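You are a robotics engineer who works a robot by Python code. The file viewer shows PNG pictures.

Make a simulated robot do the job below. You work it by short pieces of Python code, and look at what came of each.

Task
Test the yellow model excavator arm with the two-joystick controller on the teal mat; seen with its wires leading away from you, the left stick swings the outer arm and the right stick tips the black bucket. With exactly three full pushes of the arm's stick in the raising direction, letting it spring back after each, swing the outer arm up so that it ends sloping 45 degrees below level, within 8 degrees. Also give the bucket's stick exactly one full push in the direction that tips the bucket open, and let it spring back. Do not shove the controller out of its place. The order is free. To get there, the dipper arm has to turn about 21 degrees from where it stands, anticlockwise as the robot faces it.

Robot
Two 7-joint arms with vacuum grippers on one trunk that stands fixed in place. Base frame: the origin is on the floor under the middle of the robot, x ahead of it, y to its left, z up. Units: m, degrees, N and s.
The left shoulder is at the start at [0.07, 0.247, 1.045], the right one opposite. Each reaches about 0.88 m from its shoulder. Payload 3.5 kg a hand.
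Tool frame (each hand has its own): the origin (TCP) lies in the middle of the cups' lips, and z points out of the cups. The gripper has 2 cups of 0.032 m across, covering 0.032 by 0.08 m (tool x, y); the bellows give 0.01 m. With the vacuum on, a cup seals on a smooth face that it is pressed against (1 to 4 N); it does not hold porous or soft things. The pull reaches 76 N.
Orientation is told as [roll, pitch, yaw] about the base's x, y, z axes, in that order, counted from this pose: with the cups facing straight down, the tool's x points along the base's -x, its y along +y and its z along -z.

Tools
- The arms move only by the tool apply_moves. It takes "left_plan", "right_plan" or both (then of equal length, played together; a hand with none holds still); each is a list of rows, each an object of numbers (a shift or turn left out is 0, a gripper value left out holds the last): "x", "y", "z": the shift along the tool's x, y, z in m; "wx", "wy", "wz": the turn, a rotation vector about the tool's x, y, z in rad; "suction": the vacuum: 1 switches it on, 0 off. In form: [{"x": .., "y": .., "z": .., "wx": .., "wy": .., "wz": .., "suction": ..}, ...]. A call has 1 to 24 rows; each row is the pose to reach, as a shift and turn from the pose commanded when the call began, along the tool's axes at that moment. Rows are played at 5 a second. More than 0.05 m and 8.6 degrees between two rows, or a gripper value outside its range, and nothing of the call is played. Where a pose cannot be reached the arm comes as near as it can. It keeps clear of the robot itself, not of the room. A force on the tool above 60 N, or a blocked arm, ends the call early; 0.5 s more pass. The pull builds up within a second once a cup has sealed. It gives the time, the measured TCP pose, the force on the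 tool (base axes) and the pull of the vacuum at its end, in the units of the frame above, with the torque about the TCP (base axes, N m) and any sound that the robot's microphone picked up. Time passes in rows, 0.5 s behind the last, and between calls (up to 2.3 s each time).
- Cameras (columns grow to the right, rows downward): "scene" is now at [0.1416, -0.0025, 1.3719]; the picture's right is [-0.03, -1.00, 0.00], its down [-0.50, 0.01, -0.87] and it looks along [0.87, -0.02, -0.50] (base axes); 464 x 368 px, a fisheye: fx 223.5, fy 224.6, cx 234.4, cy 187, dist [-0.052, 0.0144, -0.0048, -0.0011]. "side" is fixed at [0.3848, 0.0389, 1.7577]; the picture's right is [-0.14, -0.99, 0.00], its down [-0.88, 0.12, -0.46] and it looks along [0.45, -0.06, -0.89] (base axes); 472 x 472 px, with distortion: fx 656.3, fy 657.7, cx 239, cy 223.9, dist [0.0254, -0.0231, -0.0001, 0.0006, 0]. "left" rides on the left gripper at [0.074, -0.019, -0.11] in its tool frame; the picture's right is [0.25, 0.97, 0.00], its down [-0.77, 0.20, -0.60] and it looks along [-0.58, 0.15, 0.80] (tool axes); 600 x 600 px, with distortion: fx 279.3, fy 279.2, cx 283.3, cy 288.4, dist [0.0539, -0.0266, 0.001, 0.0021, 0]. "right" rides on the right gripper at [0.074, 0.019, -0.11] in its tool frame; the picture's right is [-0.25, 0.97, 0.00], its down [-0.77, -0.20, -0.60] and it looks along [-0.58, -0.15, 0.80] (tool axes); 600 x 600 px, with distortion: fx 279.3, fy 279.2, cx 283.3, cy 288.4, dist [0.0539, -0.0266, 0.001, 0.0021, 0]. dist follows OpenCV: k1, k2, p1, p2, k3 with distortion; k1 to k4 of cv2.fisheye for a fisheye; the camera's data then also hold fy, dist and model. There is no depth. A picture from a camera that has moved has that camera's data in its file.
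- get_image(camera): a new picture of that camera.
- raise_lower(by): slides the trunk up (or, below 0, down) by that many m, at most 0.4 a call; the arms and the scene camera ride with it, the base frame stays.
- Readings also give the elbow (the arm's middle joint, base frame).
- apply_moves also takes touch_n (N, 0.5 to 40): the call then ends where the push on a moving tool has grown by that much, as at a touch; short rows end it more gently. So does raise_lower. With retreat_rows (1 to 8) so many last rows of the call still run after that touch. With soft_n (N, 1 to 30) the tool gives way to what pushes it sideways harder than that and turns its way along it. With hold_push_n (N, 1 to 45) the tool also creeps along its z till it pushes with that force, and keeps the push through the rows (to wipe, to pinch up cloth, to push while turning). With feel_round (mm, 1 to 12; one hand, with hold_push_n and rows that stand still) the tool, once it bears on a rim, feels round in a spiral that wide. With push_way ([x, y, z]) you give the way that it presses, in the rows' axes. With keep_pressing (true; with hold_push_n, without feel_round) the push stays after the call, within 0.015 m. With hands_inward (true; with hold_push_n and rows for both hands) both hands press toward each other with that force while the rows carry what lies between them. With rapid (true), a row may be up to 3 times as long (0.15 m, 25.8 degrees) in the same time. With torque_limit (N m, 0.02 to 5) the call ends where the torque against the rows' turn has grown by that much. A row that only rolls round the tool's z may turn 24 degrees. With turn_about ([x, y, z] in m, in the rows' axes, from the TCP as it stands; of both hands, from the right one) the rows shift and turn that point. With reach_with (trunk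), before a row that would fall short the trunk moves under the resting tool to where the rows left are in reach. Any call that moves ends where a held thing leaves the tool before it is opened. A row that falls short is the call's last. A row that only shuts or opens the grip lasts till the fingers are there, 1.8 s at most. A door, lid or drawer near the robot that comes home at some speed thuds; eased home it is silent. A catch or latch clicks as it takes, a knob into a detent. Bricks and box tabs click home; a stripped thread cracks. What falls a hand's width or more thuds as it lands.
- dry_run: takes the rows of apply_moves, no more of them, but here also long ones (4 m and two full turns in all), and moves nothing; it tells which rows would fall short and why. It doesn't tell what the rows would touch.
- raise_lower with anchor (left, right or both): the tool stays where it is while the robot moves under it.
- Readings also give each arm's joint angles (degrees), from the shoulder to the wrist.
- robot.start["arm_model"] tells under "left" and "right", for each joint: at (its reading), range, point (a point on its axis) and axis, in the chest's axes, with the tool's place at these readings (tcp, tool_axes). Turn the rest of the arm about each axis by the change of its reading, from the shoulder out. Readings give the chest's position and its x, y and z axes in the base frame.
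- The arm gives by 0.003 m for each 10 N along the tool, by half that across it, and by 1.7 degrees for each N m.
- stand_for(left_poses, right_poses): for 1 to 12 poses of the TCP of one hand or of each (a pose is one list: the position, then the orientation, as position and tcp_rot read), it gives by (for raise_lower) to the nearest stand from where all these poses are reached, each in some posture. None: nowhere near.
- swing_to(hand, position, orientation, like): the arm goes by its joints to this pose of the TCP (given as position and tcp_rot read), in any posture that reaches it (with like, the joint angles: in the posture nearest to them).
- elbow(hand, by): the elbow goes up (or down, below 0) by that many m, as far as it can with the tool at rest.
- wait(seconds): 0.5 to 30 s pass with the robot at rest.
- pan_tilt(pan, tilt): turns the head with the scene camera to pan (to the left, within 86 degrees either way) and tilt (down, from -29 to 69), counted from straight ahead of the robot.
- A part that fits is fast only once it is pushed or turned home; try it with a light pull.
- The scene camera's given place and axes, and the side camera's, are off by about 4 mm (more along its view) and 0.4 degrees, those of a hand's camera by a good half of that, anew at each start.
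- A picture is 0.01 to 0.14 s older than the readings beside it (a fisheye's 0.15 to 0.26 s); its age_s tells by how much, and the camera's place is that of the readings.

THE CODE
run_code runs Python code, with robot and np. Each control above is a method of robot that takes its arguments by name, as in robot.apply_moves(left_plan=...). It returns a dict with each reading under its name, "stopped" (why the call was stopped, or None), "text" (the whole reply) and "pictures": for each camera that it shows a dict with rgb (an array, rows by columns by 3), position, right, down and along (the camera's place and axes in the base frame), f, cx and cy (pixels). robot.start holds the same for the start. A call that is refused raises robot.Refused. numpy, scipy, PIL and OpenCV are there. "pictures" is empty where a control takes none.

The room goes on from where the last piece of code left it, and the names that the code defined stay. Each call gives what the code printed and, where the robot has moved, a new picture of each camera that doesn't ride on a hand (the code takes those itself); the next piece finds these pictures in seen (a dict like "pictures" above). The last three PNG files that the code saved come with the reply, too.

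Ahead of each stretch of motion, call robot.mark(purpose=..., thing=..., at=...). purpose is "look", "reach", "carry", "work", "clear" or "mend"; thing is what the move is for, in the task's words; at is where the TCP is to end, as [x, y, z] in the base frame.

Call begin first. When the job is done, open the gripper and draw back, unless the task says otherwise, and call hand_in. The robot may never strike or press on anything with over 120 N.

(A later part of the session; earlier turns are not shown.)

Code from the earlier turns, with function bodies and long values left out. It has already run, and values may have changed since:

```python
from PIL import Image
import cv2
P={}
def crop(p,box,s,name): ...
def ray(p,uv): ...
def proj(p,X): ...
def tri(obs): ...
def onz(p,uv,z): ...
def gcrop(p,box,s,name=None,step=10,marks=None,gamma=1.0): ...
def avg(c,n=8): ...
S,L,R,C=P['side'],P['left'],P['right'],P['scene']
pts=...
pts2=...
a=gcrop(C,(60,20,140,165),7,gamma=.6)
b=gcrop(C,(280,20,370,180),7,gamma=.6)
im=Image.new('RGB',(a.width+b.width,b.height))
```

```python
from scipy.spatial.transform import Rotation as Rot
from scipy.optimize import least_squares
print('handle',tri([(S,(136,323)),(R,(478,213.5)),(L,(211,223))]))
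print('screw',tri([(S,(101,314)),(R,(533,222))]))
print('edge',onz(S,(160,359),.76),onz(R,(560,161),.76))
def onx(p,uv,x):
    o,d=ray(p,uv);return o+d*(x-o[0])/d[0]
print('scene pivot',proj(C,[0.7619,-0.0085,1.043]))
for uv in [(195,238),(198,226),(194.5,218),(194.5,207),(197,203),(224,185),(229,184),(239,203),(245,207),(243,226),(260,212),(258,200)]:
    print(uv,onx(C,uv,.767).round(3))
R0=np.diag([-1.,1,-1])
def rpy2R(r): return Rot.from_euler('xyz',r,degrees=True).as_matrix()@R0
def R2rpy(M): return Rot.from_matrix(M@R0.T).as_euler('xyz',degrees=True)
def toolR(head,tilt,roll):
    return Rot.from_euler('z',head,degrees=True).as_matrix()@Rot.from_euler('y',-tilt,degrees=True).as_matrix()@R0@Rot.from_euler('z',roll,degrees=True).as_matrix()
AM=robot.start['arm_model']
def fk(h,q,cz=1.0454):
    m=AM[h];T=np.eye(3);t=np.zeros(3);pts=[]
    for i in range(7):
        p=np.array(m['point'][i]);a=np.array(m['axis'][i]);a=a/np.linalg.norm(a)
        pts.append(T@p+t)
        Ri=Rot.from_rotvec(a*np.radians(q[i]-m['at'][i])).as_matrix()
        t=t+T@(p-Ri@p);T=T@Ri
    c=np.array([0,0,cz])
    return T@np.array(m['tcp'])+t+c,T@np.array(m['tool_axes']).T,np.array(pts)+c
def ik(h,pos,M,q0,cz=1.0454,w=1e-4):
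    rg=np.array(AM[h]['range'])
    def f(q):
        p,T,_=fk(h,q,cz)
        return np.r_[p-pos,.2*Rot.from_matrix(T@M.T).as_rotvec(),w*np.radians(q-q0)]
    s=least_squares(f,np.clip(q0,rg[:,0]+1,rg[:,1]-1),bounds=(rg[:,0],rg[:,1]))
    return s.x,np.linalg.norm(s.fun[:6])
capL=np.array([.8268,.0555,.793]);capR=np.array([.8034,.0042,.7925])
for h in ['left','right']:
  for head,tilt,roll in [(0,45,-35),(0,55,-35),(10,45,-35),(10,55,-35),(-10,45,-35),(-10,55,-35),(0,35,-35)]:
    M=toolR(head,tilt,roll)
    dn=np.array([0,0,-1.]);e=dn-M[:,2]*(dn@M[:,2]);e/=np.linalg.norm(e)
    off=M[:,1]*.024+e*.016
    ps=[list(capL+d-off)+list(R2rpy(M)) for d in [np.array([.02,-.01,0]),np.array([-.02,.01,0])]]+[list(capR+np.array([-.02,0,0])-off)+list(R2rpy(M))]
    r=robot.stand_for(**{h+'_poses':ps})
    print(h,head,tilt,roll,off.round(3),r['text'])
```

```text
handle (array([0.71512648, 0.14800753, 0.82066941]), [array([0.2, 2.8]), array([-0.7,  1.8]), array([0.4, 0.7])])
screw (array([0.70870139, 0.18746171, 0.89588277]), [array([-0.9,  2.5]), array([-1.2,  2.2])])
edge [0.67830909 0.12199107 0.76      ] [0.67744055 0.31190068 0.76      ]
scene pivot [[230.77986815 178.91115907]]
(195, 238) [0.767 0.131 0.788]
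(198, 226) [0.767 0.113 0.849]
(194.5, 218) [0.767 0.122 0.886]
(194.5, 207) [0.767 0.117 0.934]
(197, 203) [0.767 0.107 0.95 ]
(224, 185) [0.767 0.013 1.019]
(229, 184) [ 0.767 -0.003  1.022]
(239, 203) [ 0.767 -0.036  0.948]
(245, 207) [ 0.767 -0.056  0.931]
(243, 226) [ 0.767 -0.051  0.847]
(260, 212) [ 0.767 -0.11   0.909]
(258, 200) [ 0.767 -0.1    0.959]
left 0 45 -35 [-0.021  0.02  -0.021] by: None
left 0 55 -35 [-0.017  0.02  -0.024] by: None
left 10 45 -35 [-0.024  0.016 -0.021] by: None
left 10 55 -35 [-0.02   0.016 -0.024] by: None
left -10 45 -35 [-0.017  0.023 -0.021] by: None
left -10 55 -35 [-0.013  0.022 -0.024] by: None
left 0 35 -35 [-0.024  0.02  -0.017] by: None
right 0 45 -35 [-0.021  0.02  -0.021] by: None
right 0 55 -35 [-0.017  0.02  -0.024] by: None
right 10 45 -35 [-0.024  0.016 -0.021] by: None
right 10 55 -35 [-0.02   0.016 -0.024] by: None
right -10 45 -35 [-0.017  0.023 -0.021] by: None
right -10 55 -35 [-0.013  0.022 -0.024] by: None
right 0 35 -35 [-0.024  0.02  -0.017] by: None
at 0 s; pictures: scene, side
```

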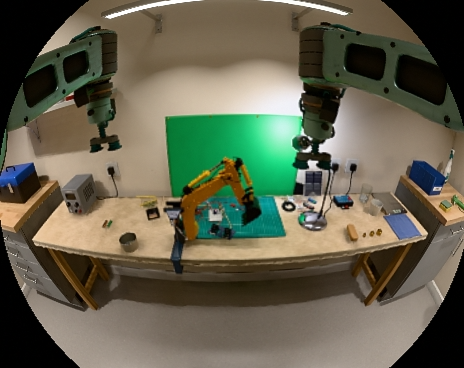

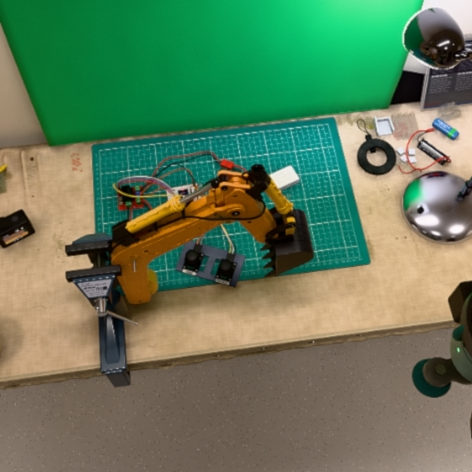

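```python
np.set_printoptions(suppress=True,precision=4,linewidth=160)
for q in [[90,0,0,2,0,0,0],[90,0,0,10,0,0,0],[90,-20,0,2,0,0,0],[90,0,0,20,0,0,0]]:
    p,T,pt=fk('left',q);print(q,p,pt[5],np.linalg.norm(pt[5]-pt[1]),R2rpy(T))
rng=np.random.default_rng(0)
def bestik(h,pos,M,cz,n=6):
    rg=np.array(AM[h]['range']);out=[]
    for i in range(n):
        q0=np.array([90,0,rng.uniform(-120,120),30,0,0,rng.uniform(-120,120)])
        out.append(ik(h,pos,M,q0,cz))
    return min(out,key=lambda a:a[1])
def fingeroff(M,side=1):
    dn=np.array([0,0,-1.]);e=dn-M[:,2]*(dn@M[:,2]);e/=np.linalg.norm(e)
    return M[:,1]*.024*side+e*.016
for h in ['left','right']:
  for head,tilt,roll in [(0,45,-35),(0,55,-35),(-10,45,-35),(-10,55,-35),(-10,65,-35),(15,55,-35)]:
    M=toolR(head,tilt,roll);off=fingeroff(M)
    s=''
    for d in [np.array([.02,-.01,0]),np.array([0,0,0]),np.array([-.02,.01,0])]:
        pos=capL+d-off
        q,e=bestik(h,pos,M,.93,3)
        r=robot.stand_for(**{h+'_poses':[list(pos)+list(R2rpy(M))]})
        s+=' | %.4f %s %s'%(e,q.round(0),r['text'])
    print(h,head,tilt,roll,s)
```

```text
[90, 0, 0, 2, 0, 0, 0] [0.9516 0.2466 1.0274] [0.7617 0.2467 1.0339] 0.6918856041572201 [ -0.1475 -88.0124   0.139 ]
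[90, 0, 0, 10, 0, 0, 0] [0.9483 0.2466 0.9543] [0.7611 0.2467 0.9872] 0.693696205650988 [ -0.0357 -80.0124   0.0277]
[90, -20, 0, 2, 0, 0, 0] [ 0.8984 -0.055   1.0274] [0.72   0.01   1.0339] 0.6918856041572201 [ -0.106  -88.0122 -19.9025]
[90, 0, 0, 20, 0, 0, 0] [0.9299 0.2466 0.8647] [0.7513 0.2467 0.9296] 0.6912128809766588 [ -0.0214 -70.0124   0.014 ]
left 0 45 -35  | 0.0048 [ 96. -20. -15.  10.   0. -43.  59.] by: None | 0.0000 [109. -23. -16.  35.  -5. -31.  65.] by: None | 0.0000 [104.  -8.  61.  33.  52.  -2.  -6.] by: -0.1
left 0 55 -35  | 0.0000 [105. -17.  22.  30.  29. -14.  25.] by: None | 0.0000 [111. -13.  29.  45.  31.  -5.  25.] by: -0.1 | 0.0000 [108.  -1.  57.  52.  44.  13.   4.] by: -0.1
left -10 45 -35  | 0.0000 [ 99. -18. -15.  15. -11. -38.  58.] by: None | 0.0000 [110. -22. -21.  38. -19. -24.  65.] by: None | 0.0000 [100.  -0.  81.  38.  53.   8. -26.] by: -0.1
left -10 55 -35  | 0.0000 [110. -23. -16.  42.  -8. -13.  59.] by: None | 0.0000 [116. -23. -11.  54.  -6.  -7.  55.] by: -0.1 | 0.0000 [121. -21.  -4.  63.  -3.  -3.  50.] by: -0.1
left -10 65 -35  | 0.0000 [110.  -7.  31.  51.  18.   9.  16.] by: -0.1 | 0.0000 [118. -21.  -2.  62.   2.   9.  49.] by: -0.1 | 0.0000 [122. -23.  -4.  70.  -0.  13.  52.] by: -0.1
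left 15 55 -35  | 0.0026 [ 86. -18. 138.  10.   0.  53. -92.] by: None | 0.0000 [ 94. -22. -81.   2. -41. -33. 141.] by: None | 0.0000 [112. -22.  14.  43.  37. -14.  46.] by: -0.1
right 0 45 -35  | 0.0197 [ 95. -23. -20.   8.  -2. -43.  -4.] by: None | 0.0096 [  88.  -20.  147.   10.   15.   53. -166.] by: None | 0.0128 [105. -23.  28.  25.  36. -24. -48.] by: None
right 0 55 -35  | 0.0006 [  86.  -20.  145.   10.    5.   46. -172.] by: None | 0.0000 [  92.  -19.  107.   10.   37.   33. -122.] by: None | 0.0000 [ 98. -17.  75.  23.  49.  18. -85.] by: None
right -10 45 -35  | 0.0366 [102. -23.  10.  20.  25. -31. -29.] by: None | 0.0195 [ 94. -23. -38.   2. -18. -49.  27.] by: None | 0.0023 [  86.  -23.  147.   13.    3.   63. -166.] by: None
right -10 55 -35  | 0.0076 [  85.  -22.  139.   10.    0.   51. -164.] by: None | 0.0000 [  89.  -21.  124.   10.   21.   51. -138.] by: None | 0.0000 [ 74. -23. 145.  30. -27.  62. 168.] by: None
right -10 65 -35  | 0.0000 [  90.  -21.   99.   10.   27.   41. -115.] by: None | 0.0000 [ 95. -23.  70.  15.  45.  27. -80.] by: None | 0.0000 [101. -23.  52.  28.  51.  18. -57.] by: None
right 15 55 -35  | 0.0000 [101. -21.   2.  22.   4. -24. -32.] by: None | 0.0000 [109. -22.   3.  37.   4. -16. -29.] by: None | 0.0128 [ 95. -23. -81.   2. -41. -10.  53.] by: None
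at 0 s; pictures: scene, side
```

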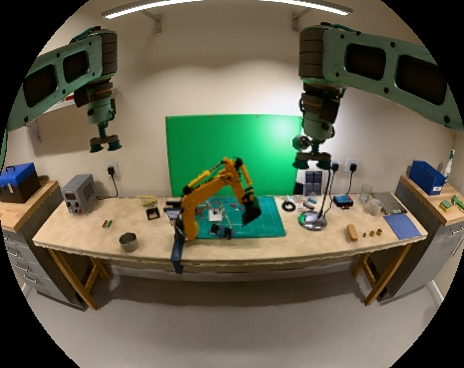

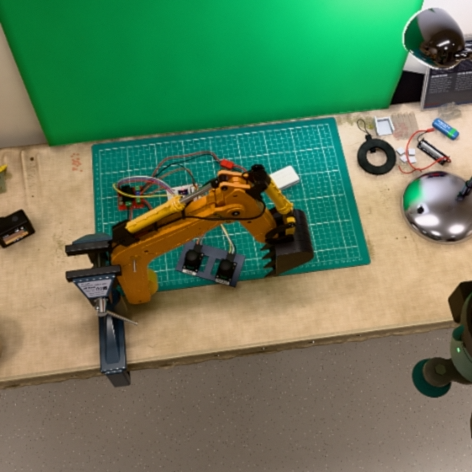

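```python
from scipy.spatial.transform import Slerp
def seg(a,b,n=20): return np.linspace(a,b,n)
def slab(poly,x0,x1):
    out=[]
    for x in np.linspace(x0,x1,5):
        for a,b in zip(poly[:-1],poly[1:]): out.append(seg([x,*a],[x,*b]))
    return np.vstack(out)
OBS={'boom':slab([(.16,.78),(.128,.78),(.11,.82),(.11,.85),(.12,.886),(.117,.934),(.107,.95),(.01,1.015),(-.005,1.02)],.763,.797),
 'boomface':slab([(.15,.78),(.15,.96),(.0,1.05)],.763,.765),
 'dipper':slab([(-.005,1.02),(-.038,.945),(-.056,.931)],.763,.797),
 'bucket':slab([(-.056,.94),(-.047,.85),(-.115,.91),(-.1,.96)],.746,.81),
 'vice':np.vstack([seg([.715,.146,.82],[.707,.187,.896]),seg([.746,.1325,.937],[.765,.1325,.937]),seg([.66,.165,.79],[.76,.165,.8]),seg([.75,.15,.94],[.72,.17,.91])])}
def hand_spheres(pos,M,h='left'):
    s=[]
    for y in (-.024,.024):
        s+= [([0,y,-.005],.017),([0,y,-.02],.016)]
    for z in np.linspace(-.07,-.14,5): s.append(([0,0,z],.042))
    s.append(([0,0,-.19],.058)); s.append(([.08,-.021,-.125],.03))
    return [(pos+M@np.array(c),r) for c,r in s]
def clear(pos,M):
    sp=hand_spheres(pos,M)
    d={k:round(min(np.linalg.norm(v-c,axis=1).min()-r for c,r in sp),3) for k,v in OBS.items()}
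    d['table']=round(min(c[2]-r for c,r in sp)-.763,3)
    return {k:float(v) for k,v in d.items()}
fw=np.array([np.cos(np.radians(-24.5)),np.sin(np.radians(-24.5)),0]);lf=np.array([-fw[1],fw[0],0]);up=np.array([0,0,1.])
for head,tilt,roll in [(-10,52,-45),(-10,48,-45),(-7,52,-45),(-13,52,-45)]:
    M=toolR(head,tilt,roll);off=fingeroff(M);print(head,tilt,roll,off,R2rpy(M))
    for nm,f in [('Lf',capL+.02*fw-.005*up),('Lb',capL-.025*fw-.008*up),('Ll',capL+.025*lf-.008*up),('Rf',capR+.02*fw-.005*up)]:
        q,e=ik('left',f-off,M,np.array([110,-10,30,45,20,0,15.]),.945)
        print('  ',nm,clear(f-off,M),q.round(0),round(e,4))
```

```text
-10 52 -45 [-0.017   0.0202 -0.026 ] [-42.1468 -33.8629  48.381 ]
   Lf {'boom': 0.009, 'boomface': 0.031, 'dipper': 0.043, 'bucket': 0.002, 'vice': 0.028, 'table': 0.024} [104. -11.  32.  34.  25. -13.  21.] 0.0
   Lb {'boom': 0.013, 'boomface': 0.051, 'dipper': 0.08, 'bucket': 0.044, 'vice': 0.037, 'table': 0.021} [114.  -3.  35.  58.  25.  -0.  24.] 0.0
   Ll {'boom': 0.001, 'boomface': 0.025, 'dipper': 0.073, 'bucket': 0.032, 'vice': 0.005, 'table': 0.021} [108.  -5.  34.  45.  23.  -8.  20.] 0.0
   Rf {'boom': 0.046, 'boomface': 0.066, 'dipper': 0.023, 'bucket': -0.009, 'vice': 0.084, 'table': 0.023} [106. -15.  34.  36.  29. -10.  23.] 0.0
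-10 48 -45 [-0.0188  0.0205 -0.0245] [-38.1433 -31.7007  46.2123]
   Lf {'boom': -0.003, 'boomface': 0.02, 'dipper': 0.034, 'bucket': -0.001, 'vice': 0.026, 'table': 0.023} [101. -14.  26.  24.  24. -24.  23.] 0.0
   Lb {'boom': 0.014, 'boomface': 0.042, 'dipper': 0.071, 'bucket': 0.04, 'vice': 0.03, 'table': 0.02} [113.  -5.  35.  54.  26.  -7.  23.] 0.0
   Ll {'boom': -0.006, 'boomface': 0.014, 'dipper': 0.064, 'bucket': 0.03, 'vice': 0.0, 'table': 0.02} [107.  -7.  32.  38.  25. -16.  20.] 0.0
   Rf {'boom': 0.034, 'boomface': 0.055, 'dipper': 0.014, 'bucket': -0.01, 'vice': 0.082, 'table': 0.023} [103. -18.  29.  27.  29. -20.  24.] 0.0
-7 52 -45 [-0.0181  0.0193 -0.026 ] [-42.1468 -33.8629  51.381 ]
   Lf {'boom': 0.012, 'boomface': 0.034, 'dipper': 0.038, 'bucket': -0.005, 'vice': 0.034, 'table': 0.024} [104. -13.  32.  31.  27. -13.  22.] 0.0
   Lb {'boom': 0.015, 'boomface': 0.054, 'dipper': 0.077, 'bucket': 0.038, 'vice': 0.042, 'table': 0.021} [113.  -5.  36.  57.  27.  -0.  26.] 0.0
   Ll {'boom': 0.003, 'boomface': 0.028, 'dipper': 0.068, 'bucket': 0.025, 'vice': 0.01, 'table': 0.021} [108.  -6.  34.  43.  26.  -7.  22.] 0.0
   Rf {'boom': 0.049, 'boomface': 0.069, 'dipper': 0.02, 'bucket': -0.01, 'vice': 0.09, 'table': 0.023} [105. -17.  34.  33.  31. -11.  25.] 0.0
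-13 52 -45 [-0.016   0.0211 -0.026 ] [-42.1468 -33.8629  45.381 ]
   Lf {'boom': 0.006, 'boomface': 0.028, 'dipper': 0.049, 'bucket': 0.009, 'vice': 0.021, 'table': 0.024} [105.  -9.  33.  36.  22. -13.  19.] 0.0
   Lb {'boom': 0.011, 'boomface': 0.048, 'dipper': 0.083, 'bucket': 0.051, 'vice': 0.032, 'table': 0.021} [113.  -2.  37.  59.  23.  -1.  20.] 0.0
   Ll {'boom': -0.002, 'boomface': 0.022, 'dipper': 0.079, 'bucket': 0.039, 'vice': -0.0, 'table': 0.021} [109.  -4.  33.  46.  20.  -8.  19.] 0.0
   Rf {'boom': 0.043, 'boomface': 0.063, 'dipper': 0.025, 'bucket': -0.007, 'vice': 0.078, 'table': 0.023} [107. -14.  35.  39.  26. -10.  22.] 0.0
at 0 s; pictures: none, as the robot has not moved
```

```python
for head in (-6,-10,-14):
 for tilt in (54,58,62):
  for roll in (-28,-35,-42):
    M=toolR(head,tilt,roll);off=fingeroff(M)
    ds=[clear(f-off,M) for f in [capL+.02*fw-.005*up,capL-.025*fw-.008*up,capL+.012*lf-.008*up]]
    print(head,tilt,roll,{k:min(d[k] for d in ds) for k in ds[0]})
```

```text
-6 54 -28 {'boom': 0.018, 'boomface': 0.048, 'dipper': 0.041, 'bucket': 0.015, 'vice': 0.034, 'table': 0.021}
-6 54 -35 {'boom': 0.017, 'boomface': 0.045, 'dipper': 0.041, 'bucket': 0.005, 'vice': 0.032, 'table': 0.021}
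-6 54 -42 {'boom': 0.015, 'boomface': 0.042, 'dipper': 0.041, 'bucket': -0.003, 'vice': 0.029, 'table': 0.021}
-6 58 -28 {'boom': 0.017, 'boomface': 0.055, 'dipper': 0.051, 'bucket': 0.02, 'vice': 0.041, 'table': 0.021}
-6 58 -35 {'boom': 0.015, 'boomface': 0.054, 'dipper': 0.05, 'bucket': 0.01, 'vice': 0.039, 'table': 0.021}
-6 58 -42 {'boom': 0.014, 'boomface': 0.052, 'dipper': 0.05, 'bucket': 0.001, 'vice': 0.036, 'table': 0.021}
-6 62 -28 {'boom': 0.016, 'boomface': 0.055, 'dipper': 0.06, 'bucket': 0.027, 'vice': 0.049, 'table': 0.021}
-6 62 -35 {'boom': 0.015, 'boomface': 0.054, 'dipper': 0.059, 'bucket': 0.016, 'vice': 0.047, 'table': 0.021}
-6 62 -42 {'boom': 0.013, 'boomface': 0.052, 'dipper': 0.059, 'bucket': 0.006, 'vice': 0.044, 'table': 0.021}
-10 54 -28 {'boom': 0.014, 'boomface': 0.044, 'dipper': 0.049, 'bucket': 0.024, 'vice': 0.027, 'table': 0.021}
-10 54 -35 {'boom': 0.013, 'boomface': 0.041, 'dipper': 0.048, 'bucket': 0.014, 'vice': 0.024, 'table': 0.021}
-10 54 -42 {'boom': 0.012, 'boomface': 0.038, 'dipper': 0.048, 'bucket': 0.006, 'vice': 0.022, 'table': 0.021}
-10 58 -28 {'boom': 0.012, 'boomface': 0.05, 'dipper': 0.058, 'bucket': 0.029, 'vice': 0.034, 'table': 0.021}
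-10 58 -35 {'boom': 0.011, 'boomface': 0.048, 'dipper': 0.058, 'bucket': 0.019, 'vice': 0.031, 'table': 0.021}
-10 58 -42 {'boom': 0.01, 'boomface': 0.046, 'dipper': 0.057, 'bucket': 0.01, 'vice': 0.029, 'table': 0.021}
-10 62 -28 {'boom': 0.011, 'boomface': 0.05, 'dipper': 0.068, 'bucket': 0.035, 'vice': 0.042, 'table': 0.021}
-10 62 -35 {'boom': 0.01, 'boomface': 0.048, 'dipper': 0.067, 'bucket': 0.024, 'vice': 0.04, 'table': 0.021}
-10 62 -42 {'boom': 0.008, 'boomface': 0.046, 'dipper': 0.067, 'bucket': 0.015, 'vice': 0.037, 'table': 0.021}
-14 54 -28 {'boom': 0.009, 'boomface': 0.039, 'dipper': 0.056, 'bucket': 0.033, 'vice': 0.019, 'table': 0.021}
-14 54 -35 {'boom': 0.008, 'boomface': 0.036, 'dipper': 0.055, 'bucket': 0.024, 'vice': 0.017, 'table': 0.021}
-14 54 -42 {'boom': 0.007, 'boomface': 0.034, 'dipper': 0.055, 'bucket': 0.016, 'vice': 0.014, 'table': 0.021}
-14 58 -28 {'boom': 0.007, 'boomface': 0.044, 'dipper': 0.066, 'bucket': 0.038, 'vice': 0.027, 'table': 0.021}
-14 58 -35 {'boom': 0.006, 'boomface': 0.042, 'dipper': 0.065, 'bucket': 0.028, 'vice': 0.024, 'table': 0.021}
-14 58 -42 {'boom': 0.005, 'boomface': 0.04, 'dipper': 0.065, 'bucket': 0.019, 'vice': 0.022, 'table': 0.021}
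-14 62 -28 {'boom': 0.006, 'boomface': 0.044, 'dipper': 0.075, 'bucket': 0.043, 'vice': 0.036, 'table': 0.021}
-14 62 -35 {'boom': 0.005, 'boomface': 0.043, 'dipper': 0.074, 'bucket': 0.033, 'vice': 0.033, 'table': 0.021}
-14 62 -42 {'boom': 0.003, 'boomface': 0.041, 'dipper': 0.074, 'bucket': 0.024, 'vice': 0.03, 'table': 0.021}
at 0 s; pictures: none, as the robot has not moved
```

```python
MT=toolR(-9,54,-32);OFF=fingeroff(MT)
def rows_for(poses,p0,M0):
    rows=[]
    for p,M in poses:
        d=M0.T@(p-p0);w=Rot.from_matrix(M0.T@M).as_rotvec()
        rows.append(dict(x=float(d[0]),y=float(d[1]),z=float(d[2]),wx=float(w[0]),wy=float(w[1]),wz=float(w[2])))
    return rows
pre=capL+np.array([-.075,.006,.03])-OFF
robot.mark(purpose='reach',thing="the arm's stick (left stick) of the controller",at=[float(v) for v in pre])
r=robot.raise_lower(by=-0.10);print(r['text'])
p0=np.array(r['left_position']);M0=rpy2R(r['left_tcp_rot'])
ctrl=np.array([.58,.07,.96])
sl=Slerp([0,1],Rot.from_matrix([M0,MT]))
n=16;poses=[]
for i in range(1,n+1):
    t=i/n;s=t*t*(3-2*t)
    poses.append(((1-s)**2*p0+2*s*(1-s)*ctrl+s*s*pre,sl(min(1,s*1.1)).as_matrix()))
for p,M in poses[5:]: print(p,clear(p,M))
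rows=rows_for(poses,p0,M0)
print(robot.dry_run(left_plan=rows)['text'])
```

```text
clock: 1.8
left_position: [0.5207, 0.2479, 1.1453]
left_tcp_rot: [-0.1, 0.0, 0.0]
left_force: [-0.4, -0.4, 0.6]
left_torque: [0.01, -0.02, -0.02]
left_pull: 0.1
left_joint angles: [162.8, -4.3, 1.7, 68.1, 38.3, -95.8, -35.3]
left_elbow: [0.2038, 0.2205, 1.2755]
right_position: [0.4954, -0.1626, 1.108]
right_tcp_rot: [0.0, 0.0, -0.1]
right_force: [0.2, -0.4, 0.4]
right_torque: [0.0, 0.0, 0.02]
right_pull: 0.0
right_joint angles: [166.4, -2.3, 20.1, 79.3, 41.7, -86.2, -21.5]
right_elbow: [0.1833, -0.2252, 1.285]
trunk travel left (down, up): [-0.441, 0.399]
chest position: [0.0003, -0.0002, 0.9457]
chest axes: [[1.0, 0.0, 0.0001], [0.0, 1.0, 0.0], [-0.0001, 0.0, 1.0]]
head pan, tilt: [-1.6, 30.0]
[0.5708 0.15   1.0352] {'boom': 0.194, 'boomface': 0.183, 'dipper': 0.216, 'bucket': 0.256, 'vice': 0.182, 'table': 0.257}
[0.5898 0.1274 1.0064] {'boom': 0.163, 'boomface': 0.157, 'dipper': 0.187, 'bucket': 0.219, 'vice': 0.15, 'table': 0.227}
[0.6115 0.1067 0.9779] {'boom': 0.134, 'boomface': 0.134, 'dipper': 0.161, 'bucket': 0.182, 'vice': 0.121, 'table': 0.197}
[0.6354 0.0884 0.9506] {'boom': 0.11, 'boomface': 0.116, 'dipper': 0.138, 'bucket': 0.149, 'vice': 0.098, 'table': 0.168}
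[0.6606 0.0732 0.9254] {'boom': 0.093, 'boomface': 0.105, 'dipper': 0.115, 'bucket': 0.119, 'vice': 0.083, 'table': 0.142}
[0.6861 0.0611 0.9029] {'boom': 0.075, 'boomface': 0.091, 'dipper': 0.096, 'bucket': 0.093, 'vice': 0.075, 'table': 0.118}
[0.7105 0.0521 0.8835] {'boom': 0.056, 'boomface': 0.08, 'dipper': 0.082, 'bucket': 0.073, 'vice': 0.072, 'table': 0.097}
[0.7322 0.0458 0.8678] {'boom': 0.042, 'boomface': 0.074, 'dipper': 0.078, 'bucket': 0.059, 'vice': 0.066, 'table': 0.081}
[0.7496 0.0417 0.8561] {'boom': 0.034, 'boomface': 0.072, 'dipper': 0.078, 'bucket': 0.053, 'vice': 0.063, 'table': 0.069}
[0.7611 0.0395 0.8488] {'boom': 0.033, 'boomface': 0.072, 'dipper': 0.076, 'bucket': 0.05, 'vice': 0.063, 'table': 0.061}
[0.7653 0.0388 0.8462] {'boom': 0.033, 'boomface': 0.073, 'dipper': 0.074, 'bucket': 0.049, 'vice': 0.063, 'table': 0.059}
every row is in reach
at 2 s; pictures: scene, side
```

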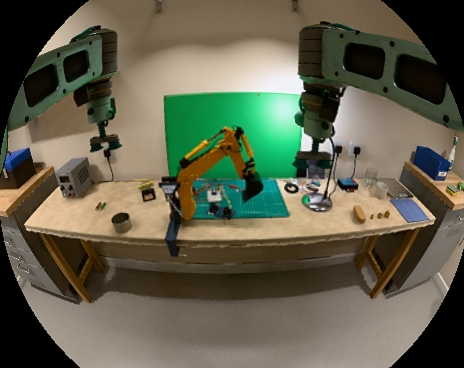

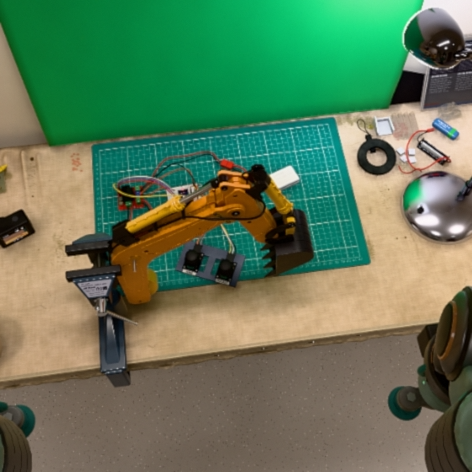

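```python
P1={c:avg(c) for c in ['scene','side','left','right']}
r=robot.apply_moves(left_plan=rows);print(r['text'])
CMD=pre.copy()
P2={c:avg(c) for c in ['scene','side','left','right']}
print(pre,R2rpy(MT))
gcrop(P2['left'],(0,0,600,600),2,'left.png',gamma=.7,step=50,marks=proj(P2['left'],[capL,capR]))
gcrop(P2['right'],(300,100,600,500),3,'right.png',gamma=.7,step=50)
```

```text
clock: 5.4
left_position: [0.7644, 0.0384, 0.8445]
left_tcp_rot: [-35.9, -43.2, 37.6]
left_force: [-0.5, 0.0, -0.1]
left_torque: [0.02, 0.0, -0.03]
left_pull: 0.1
left_joint angles: [123.1, 0.2, 39.4, 77.1, 29.8, 9.1, 17.0]
left_elbow: [0.3844, 0.2276, 1.1178]
right_position: [0.497, -0.1634, 1.1084]
right_tcp_rot: [0.0, 0.0, 0.0]
right_force: [1.1, -0.6, 0.2]
right_torque: [0.0, 0.05, 0.01]
right_pull: 0.1
right_joint angles: [166.4, -2.2, 20.2, 79.3, 41.7, -86.1, -21.5]
right_elbow: [0.1833, -0.2252, 1.285]
left joints allow a turn about the tool's z of: [100.0, -240.0]
trunk travel left (down, up): [-0.441, 0.399]
chest position: [0.0006, -0.0003, 0.9456]
chest axes: [[1.0, 0.0, -0.0002], [0.0, 1.0, 0.0001], [0.0002, -0.0001, 1.0]]
head pan, tilt: [-1.6, 30.0]
[0.7653 0.0388 0.8462] [-36.1059 -43.321   37.7516]
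at 5 s; pictures: scene, side, left.png, right.png
```

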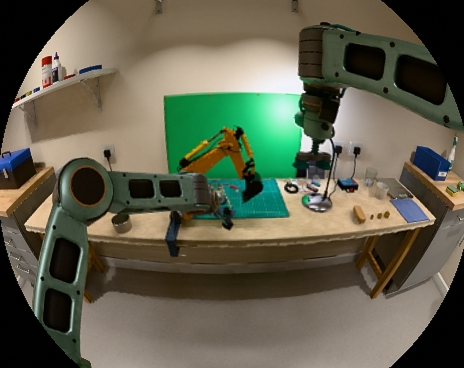

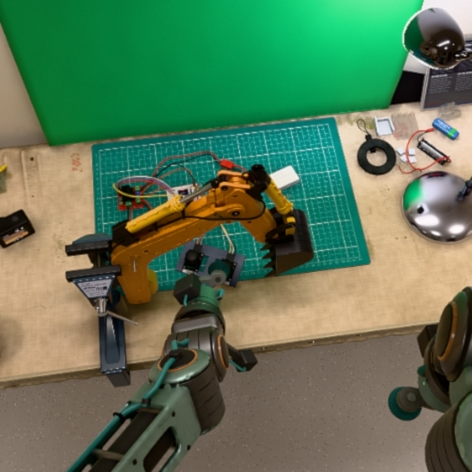

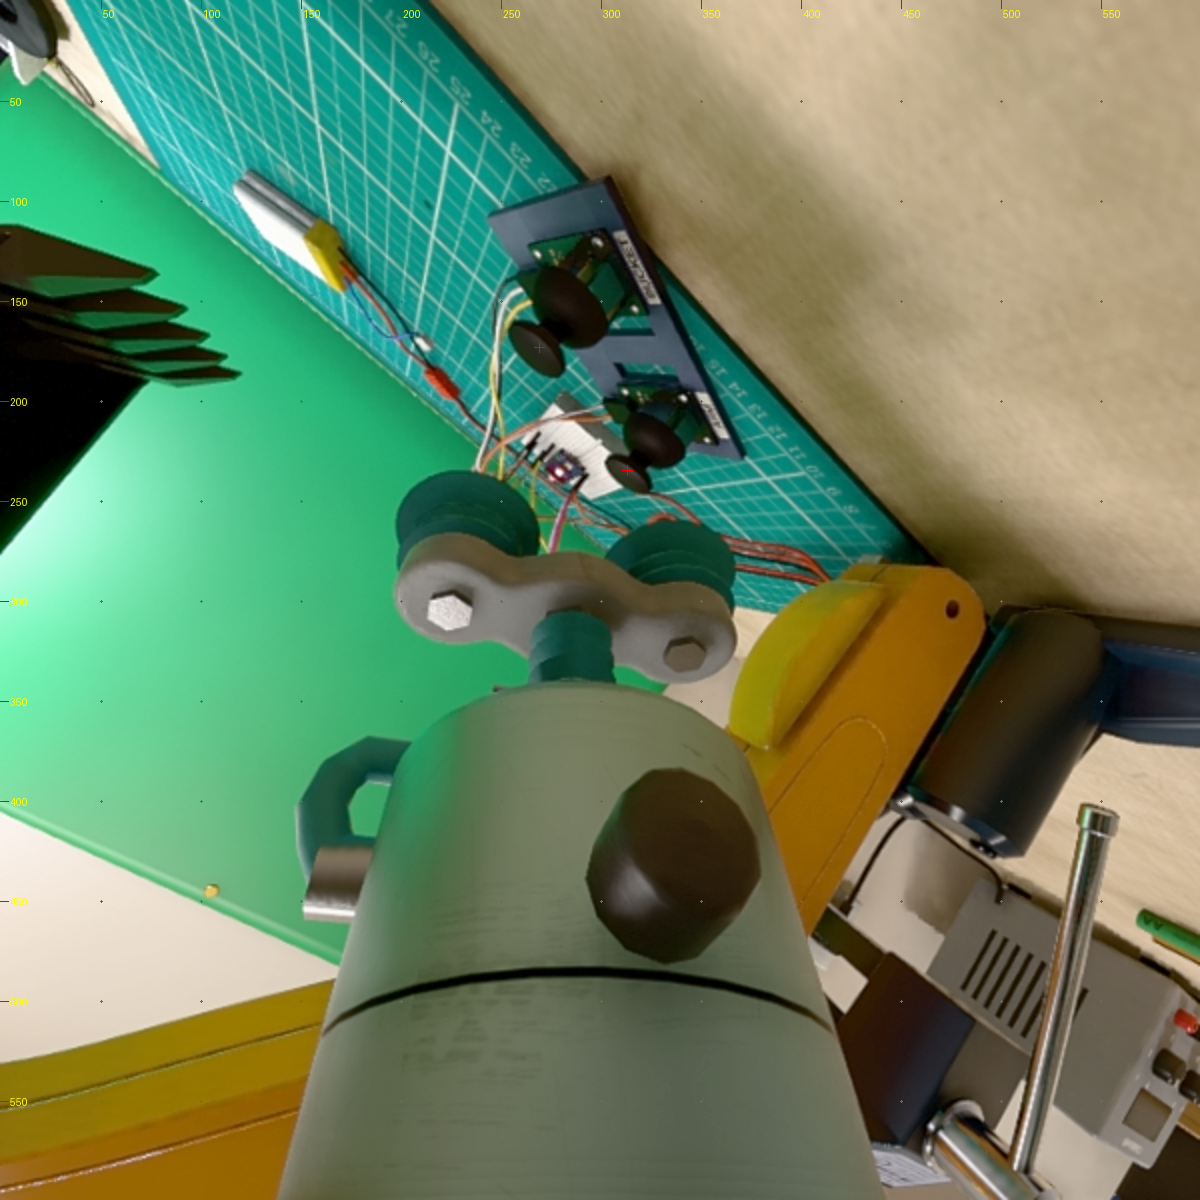

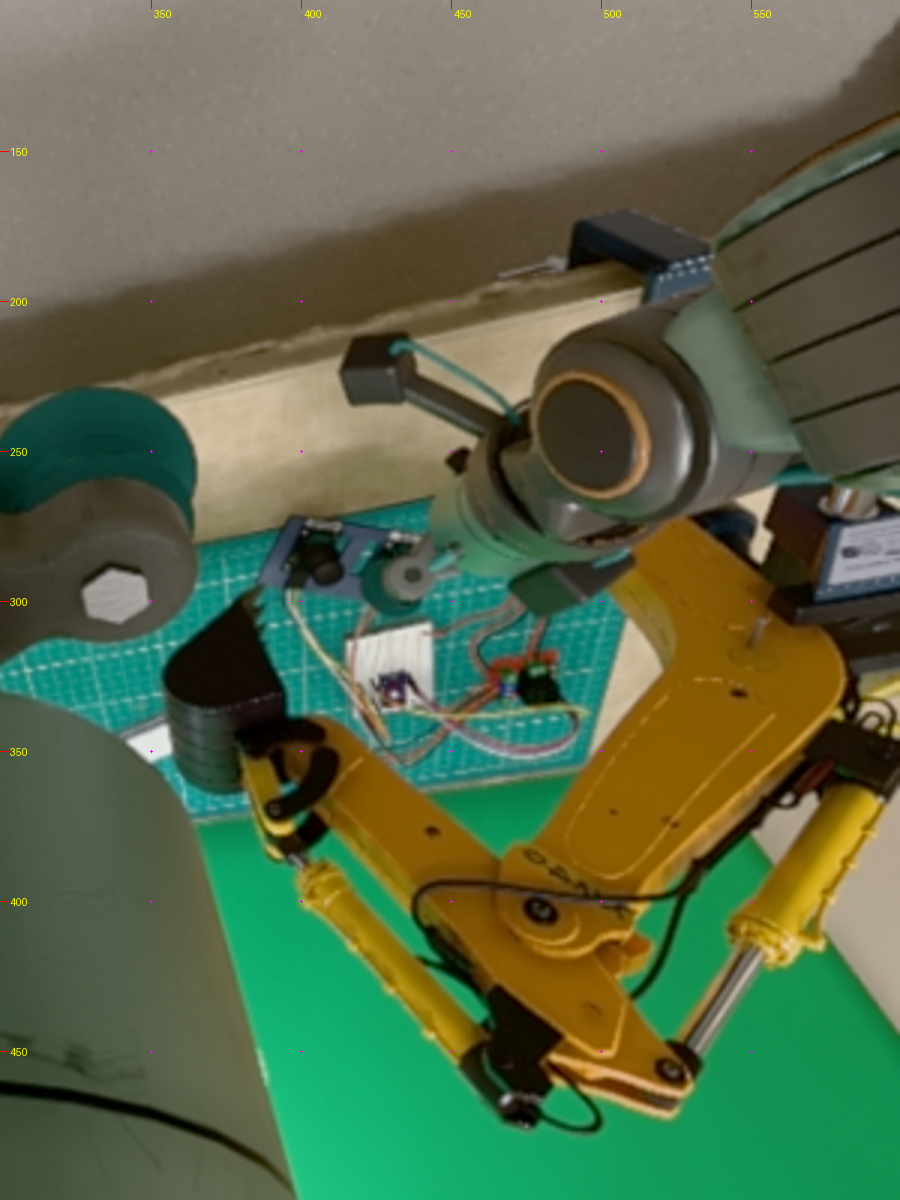

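```python
def rect(p,center,half=.04,n=1000,gamma=.5):
    o=p['position'];z=center-o;D=np.linalg.norm(z);z=z/D
    x=np.cross(z,up);x/=np.linalg.norm(x);y=np.cross(z,x)
    f=n/2/half*D
    u,v=np.meshgrid(np.arange(n)-n/2,np.arange(n)-n/2)
    X=(z[None,None]+u[...,None]/f*x+v[...,None]/f*y).reshape(-1,3)+o
    Xc=X-o;c=np.stack([Xc@p['right'],Xc@p['down'],Xc@p['along']],1)
    if p['model']=='fisheye': m=proj(p,X)
    else:
        a=c[:,0]/c[:,2];b=c[:,1]/c[:,2];r2=a*a+b*b;k=p['dist'];s=1+k[0]*r2+k[1]*r2**2
        m=np.stack([(a*s+2*k[2]*a*b+k[3]*(r2+2*a*a))*p['f']+p['cx'],(b*s+k[2]*(r2+2*b*b)+2*k[3]*a*b)*p['fy']+p['cy']],1)
    m=m.reshape(n,n,2).astype(np.float32)
    g=(255*(p['rgb']/255.)**gamma).astype(np.float32)
    im=np.clip(cv2.remap(g,m[...,0],m[...,1],cv2.INTER_CUBIC),0,255).astype(np.uint8)
    return dict(rgb=im,position=o,right=x,down=y,along=z,f=f,fy=f,cx=n/2,cy=n/2,dist=np.zeros(5),model='radial')
VR=rect(P2['left'],capR-.015*up,.035);VL=rect(P2['left'],capL-.015*up,.035)
gcrop(VR,(0,0,1000,1000),1,'a.png',step=100);gcrop(VL,(0,0,1000,1000),1,'b.png',step=100)
VA=rect(P2['left'],(capL+capR)/2-.02*up,.075,gamma=.6);gcrop(VA,(0,0,1000,1000),1,'c.png',step=100)
print(VR['along'],VL['along'],P2['left']['position'])
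```

```text
[ 0.8847  0.0096 -0.466 ] [ 0.8808  0.246  -0.4045] [0.6367 0.0024 0.8653]
at 5 s; pictures: a.png, b.png, c.png
```

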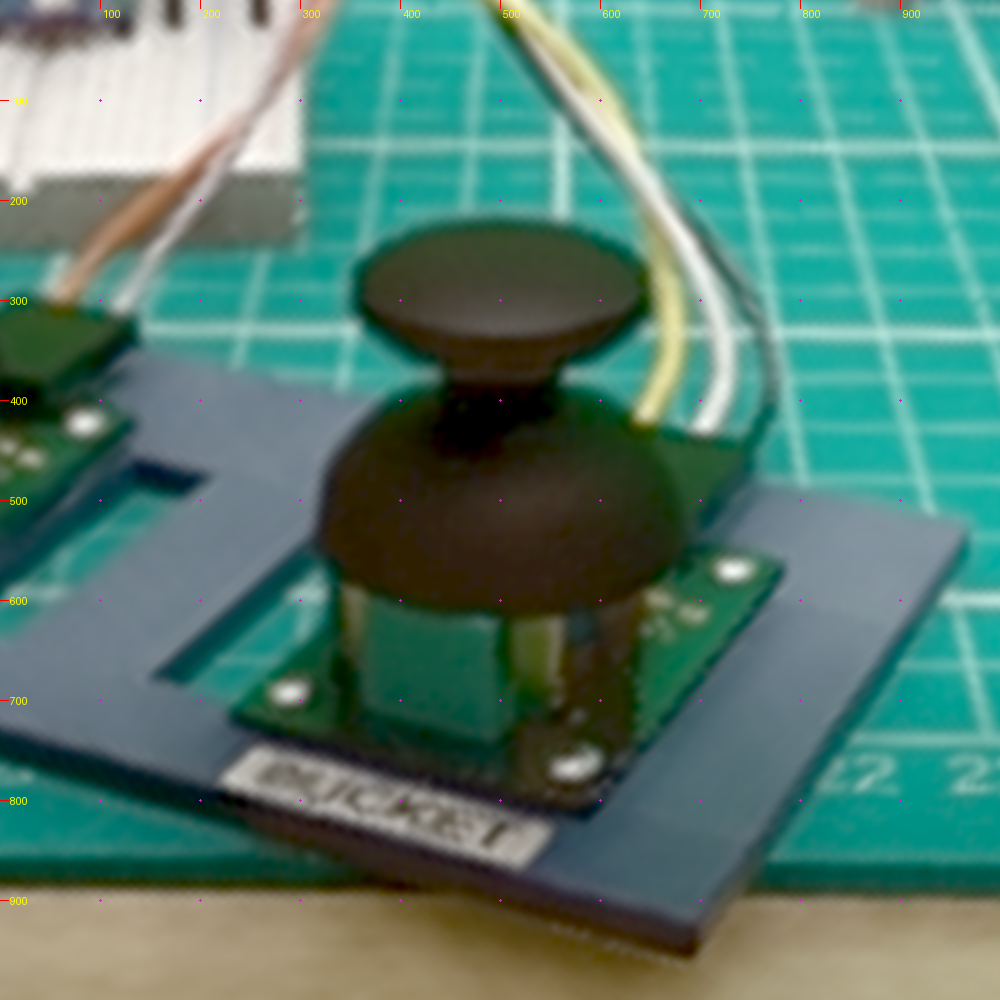

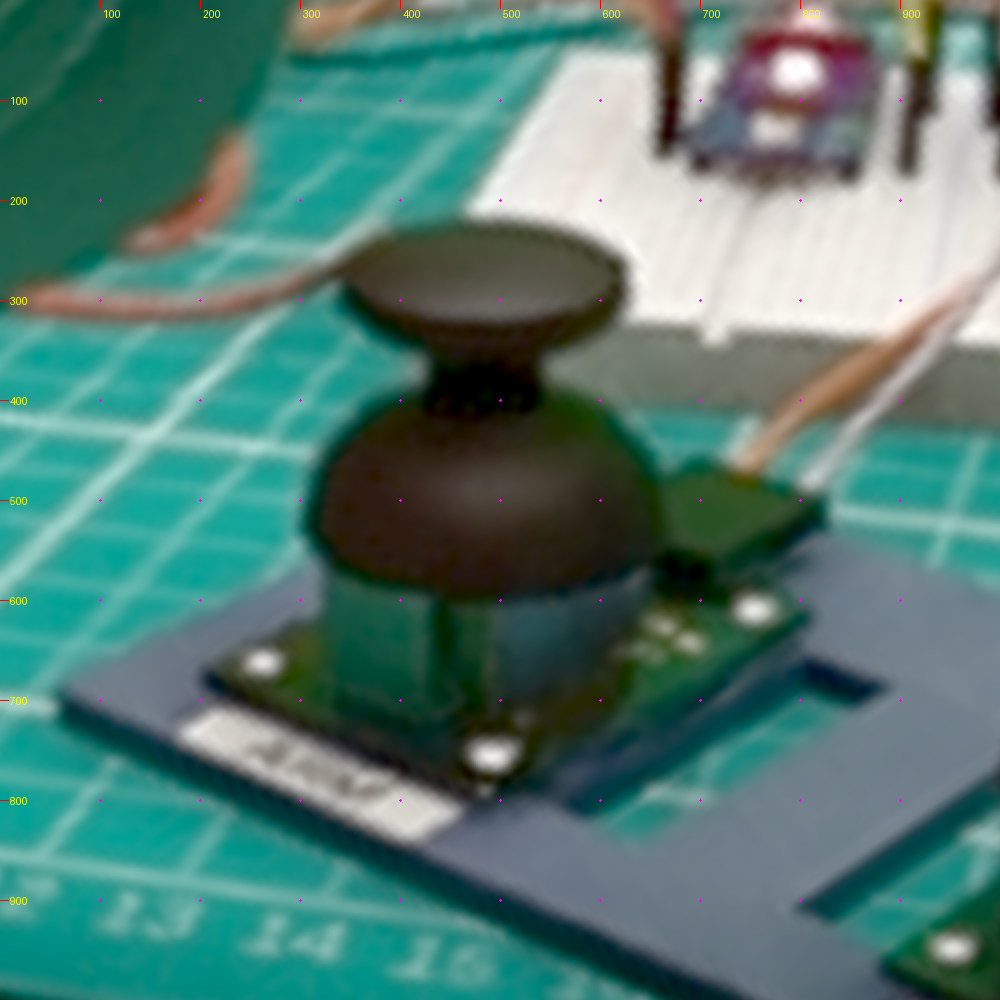

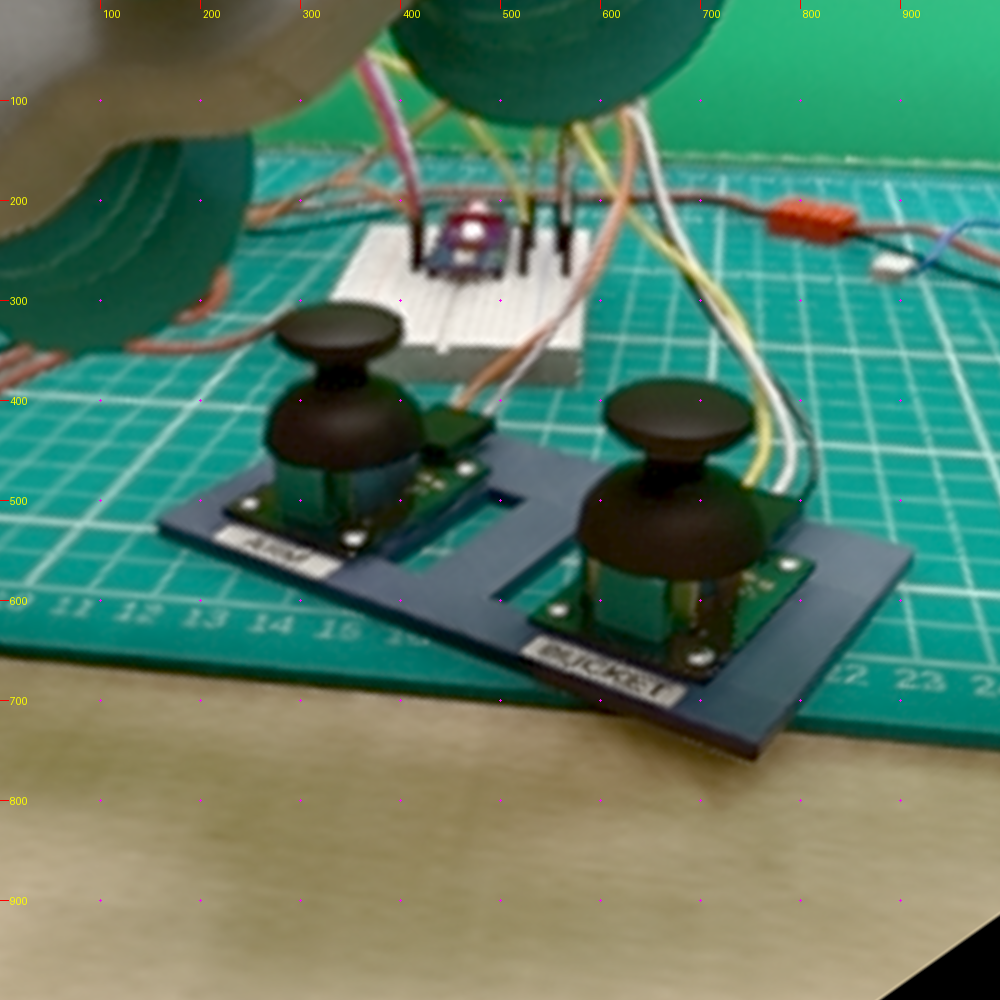

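```python
L2=P2['left'];TCP2=np.array(r['left_position']);M2=rpy2R(r['left_tcp_rot'])
def back(V,uv,p):
    o,d=ray(V,uv);return tuple(proj(p,o+d*.2)[0])
obs={k:list(v) for k,v in {**pts,**{k:pts2[k] for k in ['pivot','rodpin','hole_d','hole_b','hole_b2']}}.items()}
obs['nearR'].append((L2,back(VR,(697,927),L2)));obs['farR'].append((L2,back(VR,(970,525),L2)))
obs['nearL'].append((L2,back(VL,(58,692),L2)))
obs['capL'].append((L2,back(VL,(484,276),L2)));obs['capR'].append((L2,back(VR,(502,286),L2)))
obs['hole_b2'].append((L2,(475.5,304)))
obs['scrR1']=[(S,(217,276)),(L,(154,232)),(R,(395.3,252.5)),(L2,back(VR,(289,692),L2))]
obs['scrR2']=[(S,(229.3,279.3)),(L,(145,226)),(R,(386,251)),(L2,back(VR,(574,765),L2))]
obs['scrR3']=[(S,(234.3,263.6)),(R,(381,262)),(L2,back(VR,(733,570),L2))]
obs['scrL1']=[(S,(184,266.7)),(L,(178,246.7)),(L2,back(VL,(262,662),L2))]
obs['scrL2']=[(S,(196,269.7)),(L,(169.3,241)),(R,(410.5,255)),(L2,back(VL,(492,754),L2))]
obs['scrL3']=[(S,(201.6,254.3)),(L,(163,249.3)),(R,(405,265)),(L2,back(VL,(754,609),L2))]
del obs['farL']
def pert(p,e):
    B=np.stack([p['right'],p['down'],p['along']],1);B2=B@Rot.from_rotvec(e[3:]).as_matrix()
    q=dict(p);q['position']=p['position']+B@e[:3];q['right'],q['down'],q['along']=B2.T;return q
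cam={id(S):0,id(L):1,id(L2):1,id(R):2}
names=list(obs);X0=np.array([tri(obs[k])[0] for k in names])
ang=np.linspace(0,2*np.pi,120)
def lips(tcp,M,y,z=0,rad=.016): return tcp+(np.stack([rad*np.cos(ang),y+rad*np.sin(ang),0*ang+z],1))@M.T
gcrop(L2,(185,215,385,355),6,'a.png',gamma=.6,marks=np.vstack([proj(L2,lips(TCP2,M2,y)[::4]) for y in (-.024,.024)]+[proj(L2,TCP2+M2@np.array([0,y,z])) for y in (-.024,.024) for z in (-.028,-.03,-.032)]))
for k,x in zip(names,X0): print(k,x,tri(obs[k])[1])
```

```text
nearR [ 0.777  -0.0085  0.7613] [array([0.4, 2.4]), array([0.8, 0.5]), array([-0.6,  1.3]), array([-0.6,  1.6])]
nearL [0.8188 0.0858 0.7634] [array([0.2, 2.6]), array([0.8, 0.5]), array([-0.6,  1.4]), array([-1.2,  0.3])]
farR [ 0.8277 -0.0323  0.7631] [array([0.4, 2.1]), array([0.5, 0.3]), array([-0.6,  1.3]), array([0.9, 1.7])]
capL [0.8259 0.0557 0.7946] [array([0.2, 2.5]), array([0.6, 0.4]), array([-0.1,  1.6]), array([-0.4, -0.9])]
capR [0.8028 0.0042 0.7936] [array([0.1, 2.2]), array([0.3, 0.2]), array([-0.2,  1.7]), array([ 0.6, -0.5])]
pivot [ 0.7619 -0.0085  1.0429] [array([0.2, 2.4]), array([1.2, 0.6]), array([-0.6,  1.9])]
rodpin [0.769  0.0037 1.0952] [array([0.3, 2.3]), array([1.4, 0.4]), array([-0.6,  2. ])]
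hole_d [ 0.7686 -0.0269  1.0014] [array([0.2, 2.6]), array([1.2, 0.5]), array([-0.6,  2. ])]
hole_b [0.7664 0.1129 0.9577] [array([-0.2,  2.4]), array([0.5, 0.4]), array([-0.9,  1.8])]
hole_b2 [0.7648 0.1452 0.7815] [array([-0.6,  2.8]), array([0.5, 0.1]), array([-0.9,  1.5]), array([-3.5,  0.1])]
scrR1 [0.7967 0.0186 0.7667] [array([0.1, 2.3]), array([0.9, 0.4]), array([-0.6,  1.4]), array([-1.2,  0.7])]
scrR2 [ 0.7879 -0.0009  0.7661] [array([0.4, 2.6]), array([0.8, 0.7]), array([-0.5,  1.4]), array([-0.4,  0.7])]
scrR3 [ 0.8166 -0.0123  0.7641] [array([0. , 1.9]), array([-0.4,  1.6]), array([1.9, 0.9])]
scrL1 [0.8228 0.0705 0.7657] [array([-0.2,  1.2]), array([0.3, 0.6]), array([-2. , -0.7])]
scrL2 [0.8122 0.0515 0.7664] [array([0. , 2.5]), array([0.6, 0.6]), array([-0.5,  1.3]), array([-0.8, -0.1])]
scrL3 [0.8371 0.0389 0.7675] [array([0.4, 2.9]), array([1.1, 0.4]), array([-0.7,  1.8]), array([-0.7,  0.5])]
at 5 s; pictures: a.png
```

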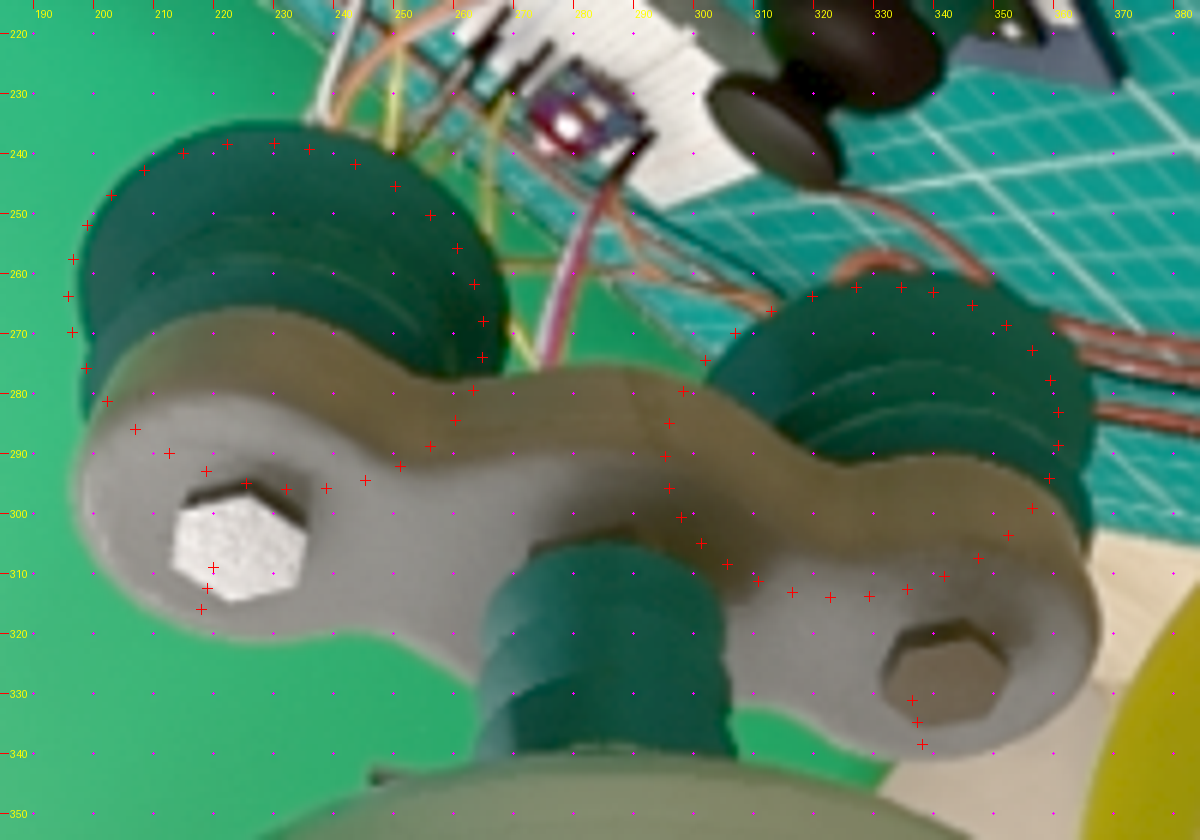

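```python
from scipy.ndimage import map_coordinates
def lipedge(p,tcp,M,y):
    out=[];c=proj(p,tcp+M@np.array([0,y,0]))[0]
    for a in np.radians(np.linspace(-60,60,13)):
        e=proj(p,tcp+M@np.array([.016*np.cos(a),y+.016*np.sin(a),0]))[0];d=(e-c)/np.linalg.norm(e-c)
        s=np.linspace(-8,10,73);q=e+s[:,None]*d
        v=map_coordinates(p['rgb'][...,0].astype(float),[q[:,1],q[:,0]],order=1)
        lo,hi=v[:6].mean(),v[-8:].mean()
        if hi-lo>90:
            i=np.argmax(np.gradient(np.convolve(v,np.ones(5)/5,'same'))[4:-4])+4;out.append(q[i])
    return np.array(out)
st=robot.start
LE=[]
for h,p,ci in [('left',L,1),('right',R,2)]:
    Mc=np.stack([p['right'],p['down'],p['along']],1)
    tcp=np.array(st[h+'_position']);M=rpy2R(st[h+'_tcp_rot'])
    for y in (-.024,.024): LE.append((p,ci,tcp,M,y,lipedge(p,tcp,M,y)))
print([len(e[-1]) for e in LE])
sig=np.array([[.004,.004,.006,.007,.007,.007],[.0022]*3+[.004]*3,[.0022]*3+[.004]*3])
def res(v):
    E=v[:18].reshape(3,6);X=v[18:].reshape(-1,3);o=[(E/sig).ravel()]
    for k,x in zip(names,X):
        for p,uv in obs[k]: o.append((proj(pert(p,E[cam[id(p)]]),x)[0]-uv)/.4)
    for p,ci,tcp,M,y,ed in LE:
        q=pert(p,E[ci])
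        for uv in ed:
            a,d=ray(q,uv);a=M.T@(a-tcp);d=M.T@d;x=a+d*(-.0003-a[2])/d[2]
            o.append([(np.hypot(x[0],x[1]-y)-.016)/.0005])
    return np.concatenate(o)
s=least_squares(res,np.r_[np.zeros(18),X0.ravel()],x_scale=.001,diff_step=None)
E=s.x[:18].reshape(3,6);XB=dict(zip(names,s.x[18:].reshape(-1,3)));print(E,np.sqrt(np.mean(s.fun**2)))
for k in XB: print(k,XB[k])
print(np.degrees(np.arctan2(*(XB['nearL']-XB['nearR'])[[0,1]])),np.degrees(np.arctan2(*(XB['farR']-XB['nearR'])[[1,0]])),np.linalg.norm(XB['capL']-XB['capR']),np.linalg.norm(XB['nearL']-XB['nearR']))
```

```text
[9, 12, 13, 13]
[[-0.0026  0.0021 -0.002  -0.0029  0.0037  0.0007]
 [-0.0004 -0.0004  0.0018  0.0015  0.0004 -0.0022]
 [ 0.0029  0.0029  0.0009  0.0002 -0.0052 -0.0029]] 0.5646919495964444
nearR [ 0.7747 -0.0088  0.7631]
nearL [0.8173 0.0846 0.7638]
farR [ 0.8253 -0.0328  0.7645]
capL [0.8238 0.0549 0.7956]
capR [0.8003 0.0037 0.7953]
pivot [ 0.76   -0.0082  1.0436]
rodpin [0.7671 0.004  1.0955]
hole_d [ 0.7666 -0.0266  1.0023]
hole_b [0.7647 0.1124 0.9579]
hole_b2 [0.7639 0.1441 0.7809]
scrR1 [0.7945 0.0181 0.7678]
scrR2 [ 0.7857 -0.0012  0.7678]
scrR3 [ 0.8125 -0.0133  0.7675]
scrL1 [0.8189 0.0697 0.7674]
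scrL2 [0.8101 0.0505 0.7676]
scrL3 [0.8354 0.0381 0.7681]
24.487809106075726 -25.440300560024284 0.056309828051058185 0.10266210620650867
at 5 s; pictures: none, as the robot has not moved
```

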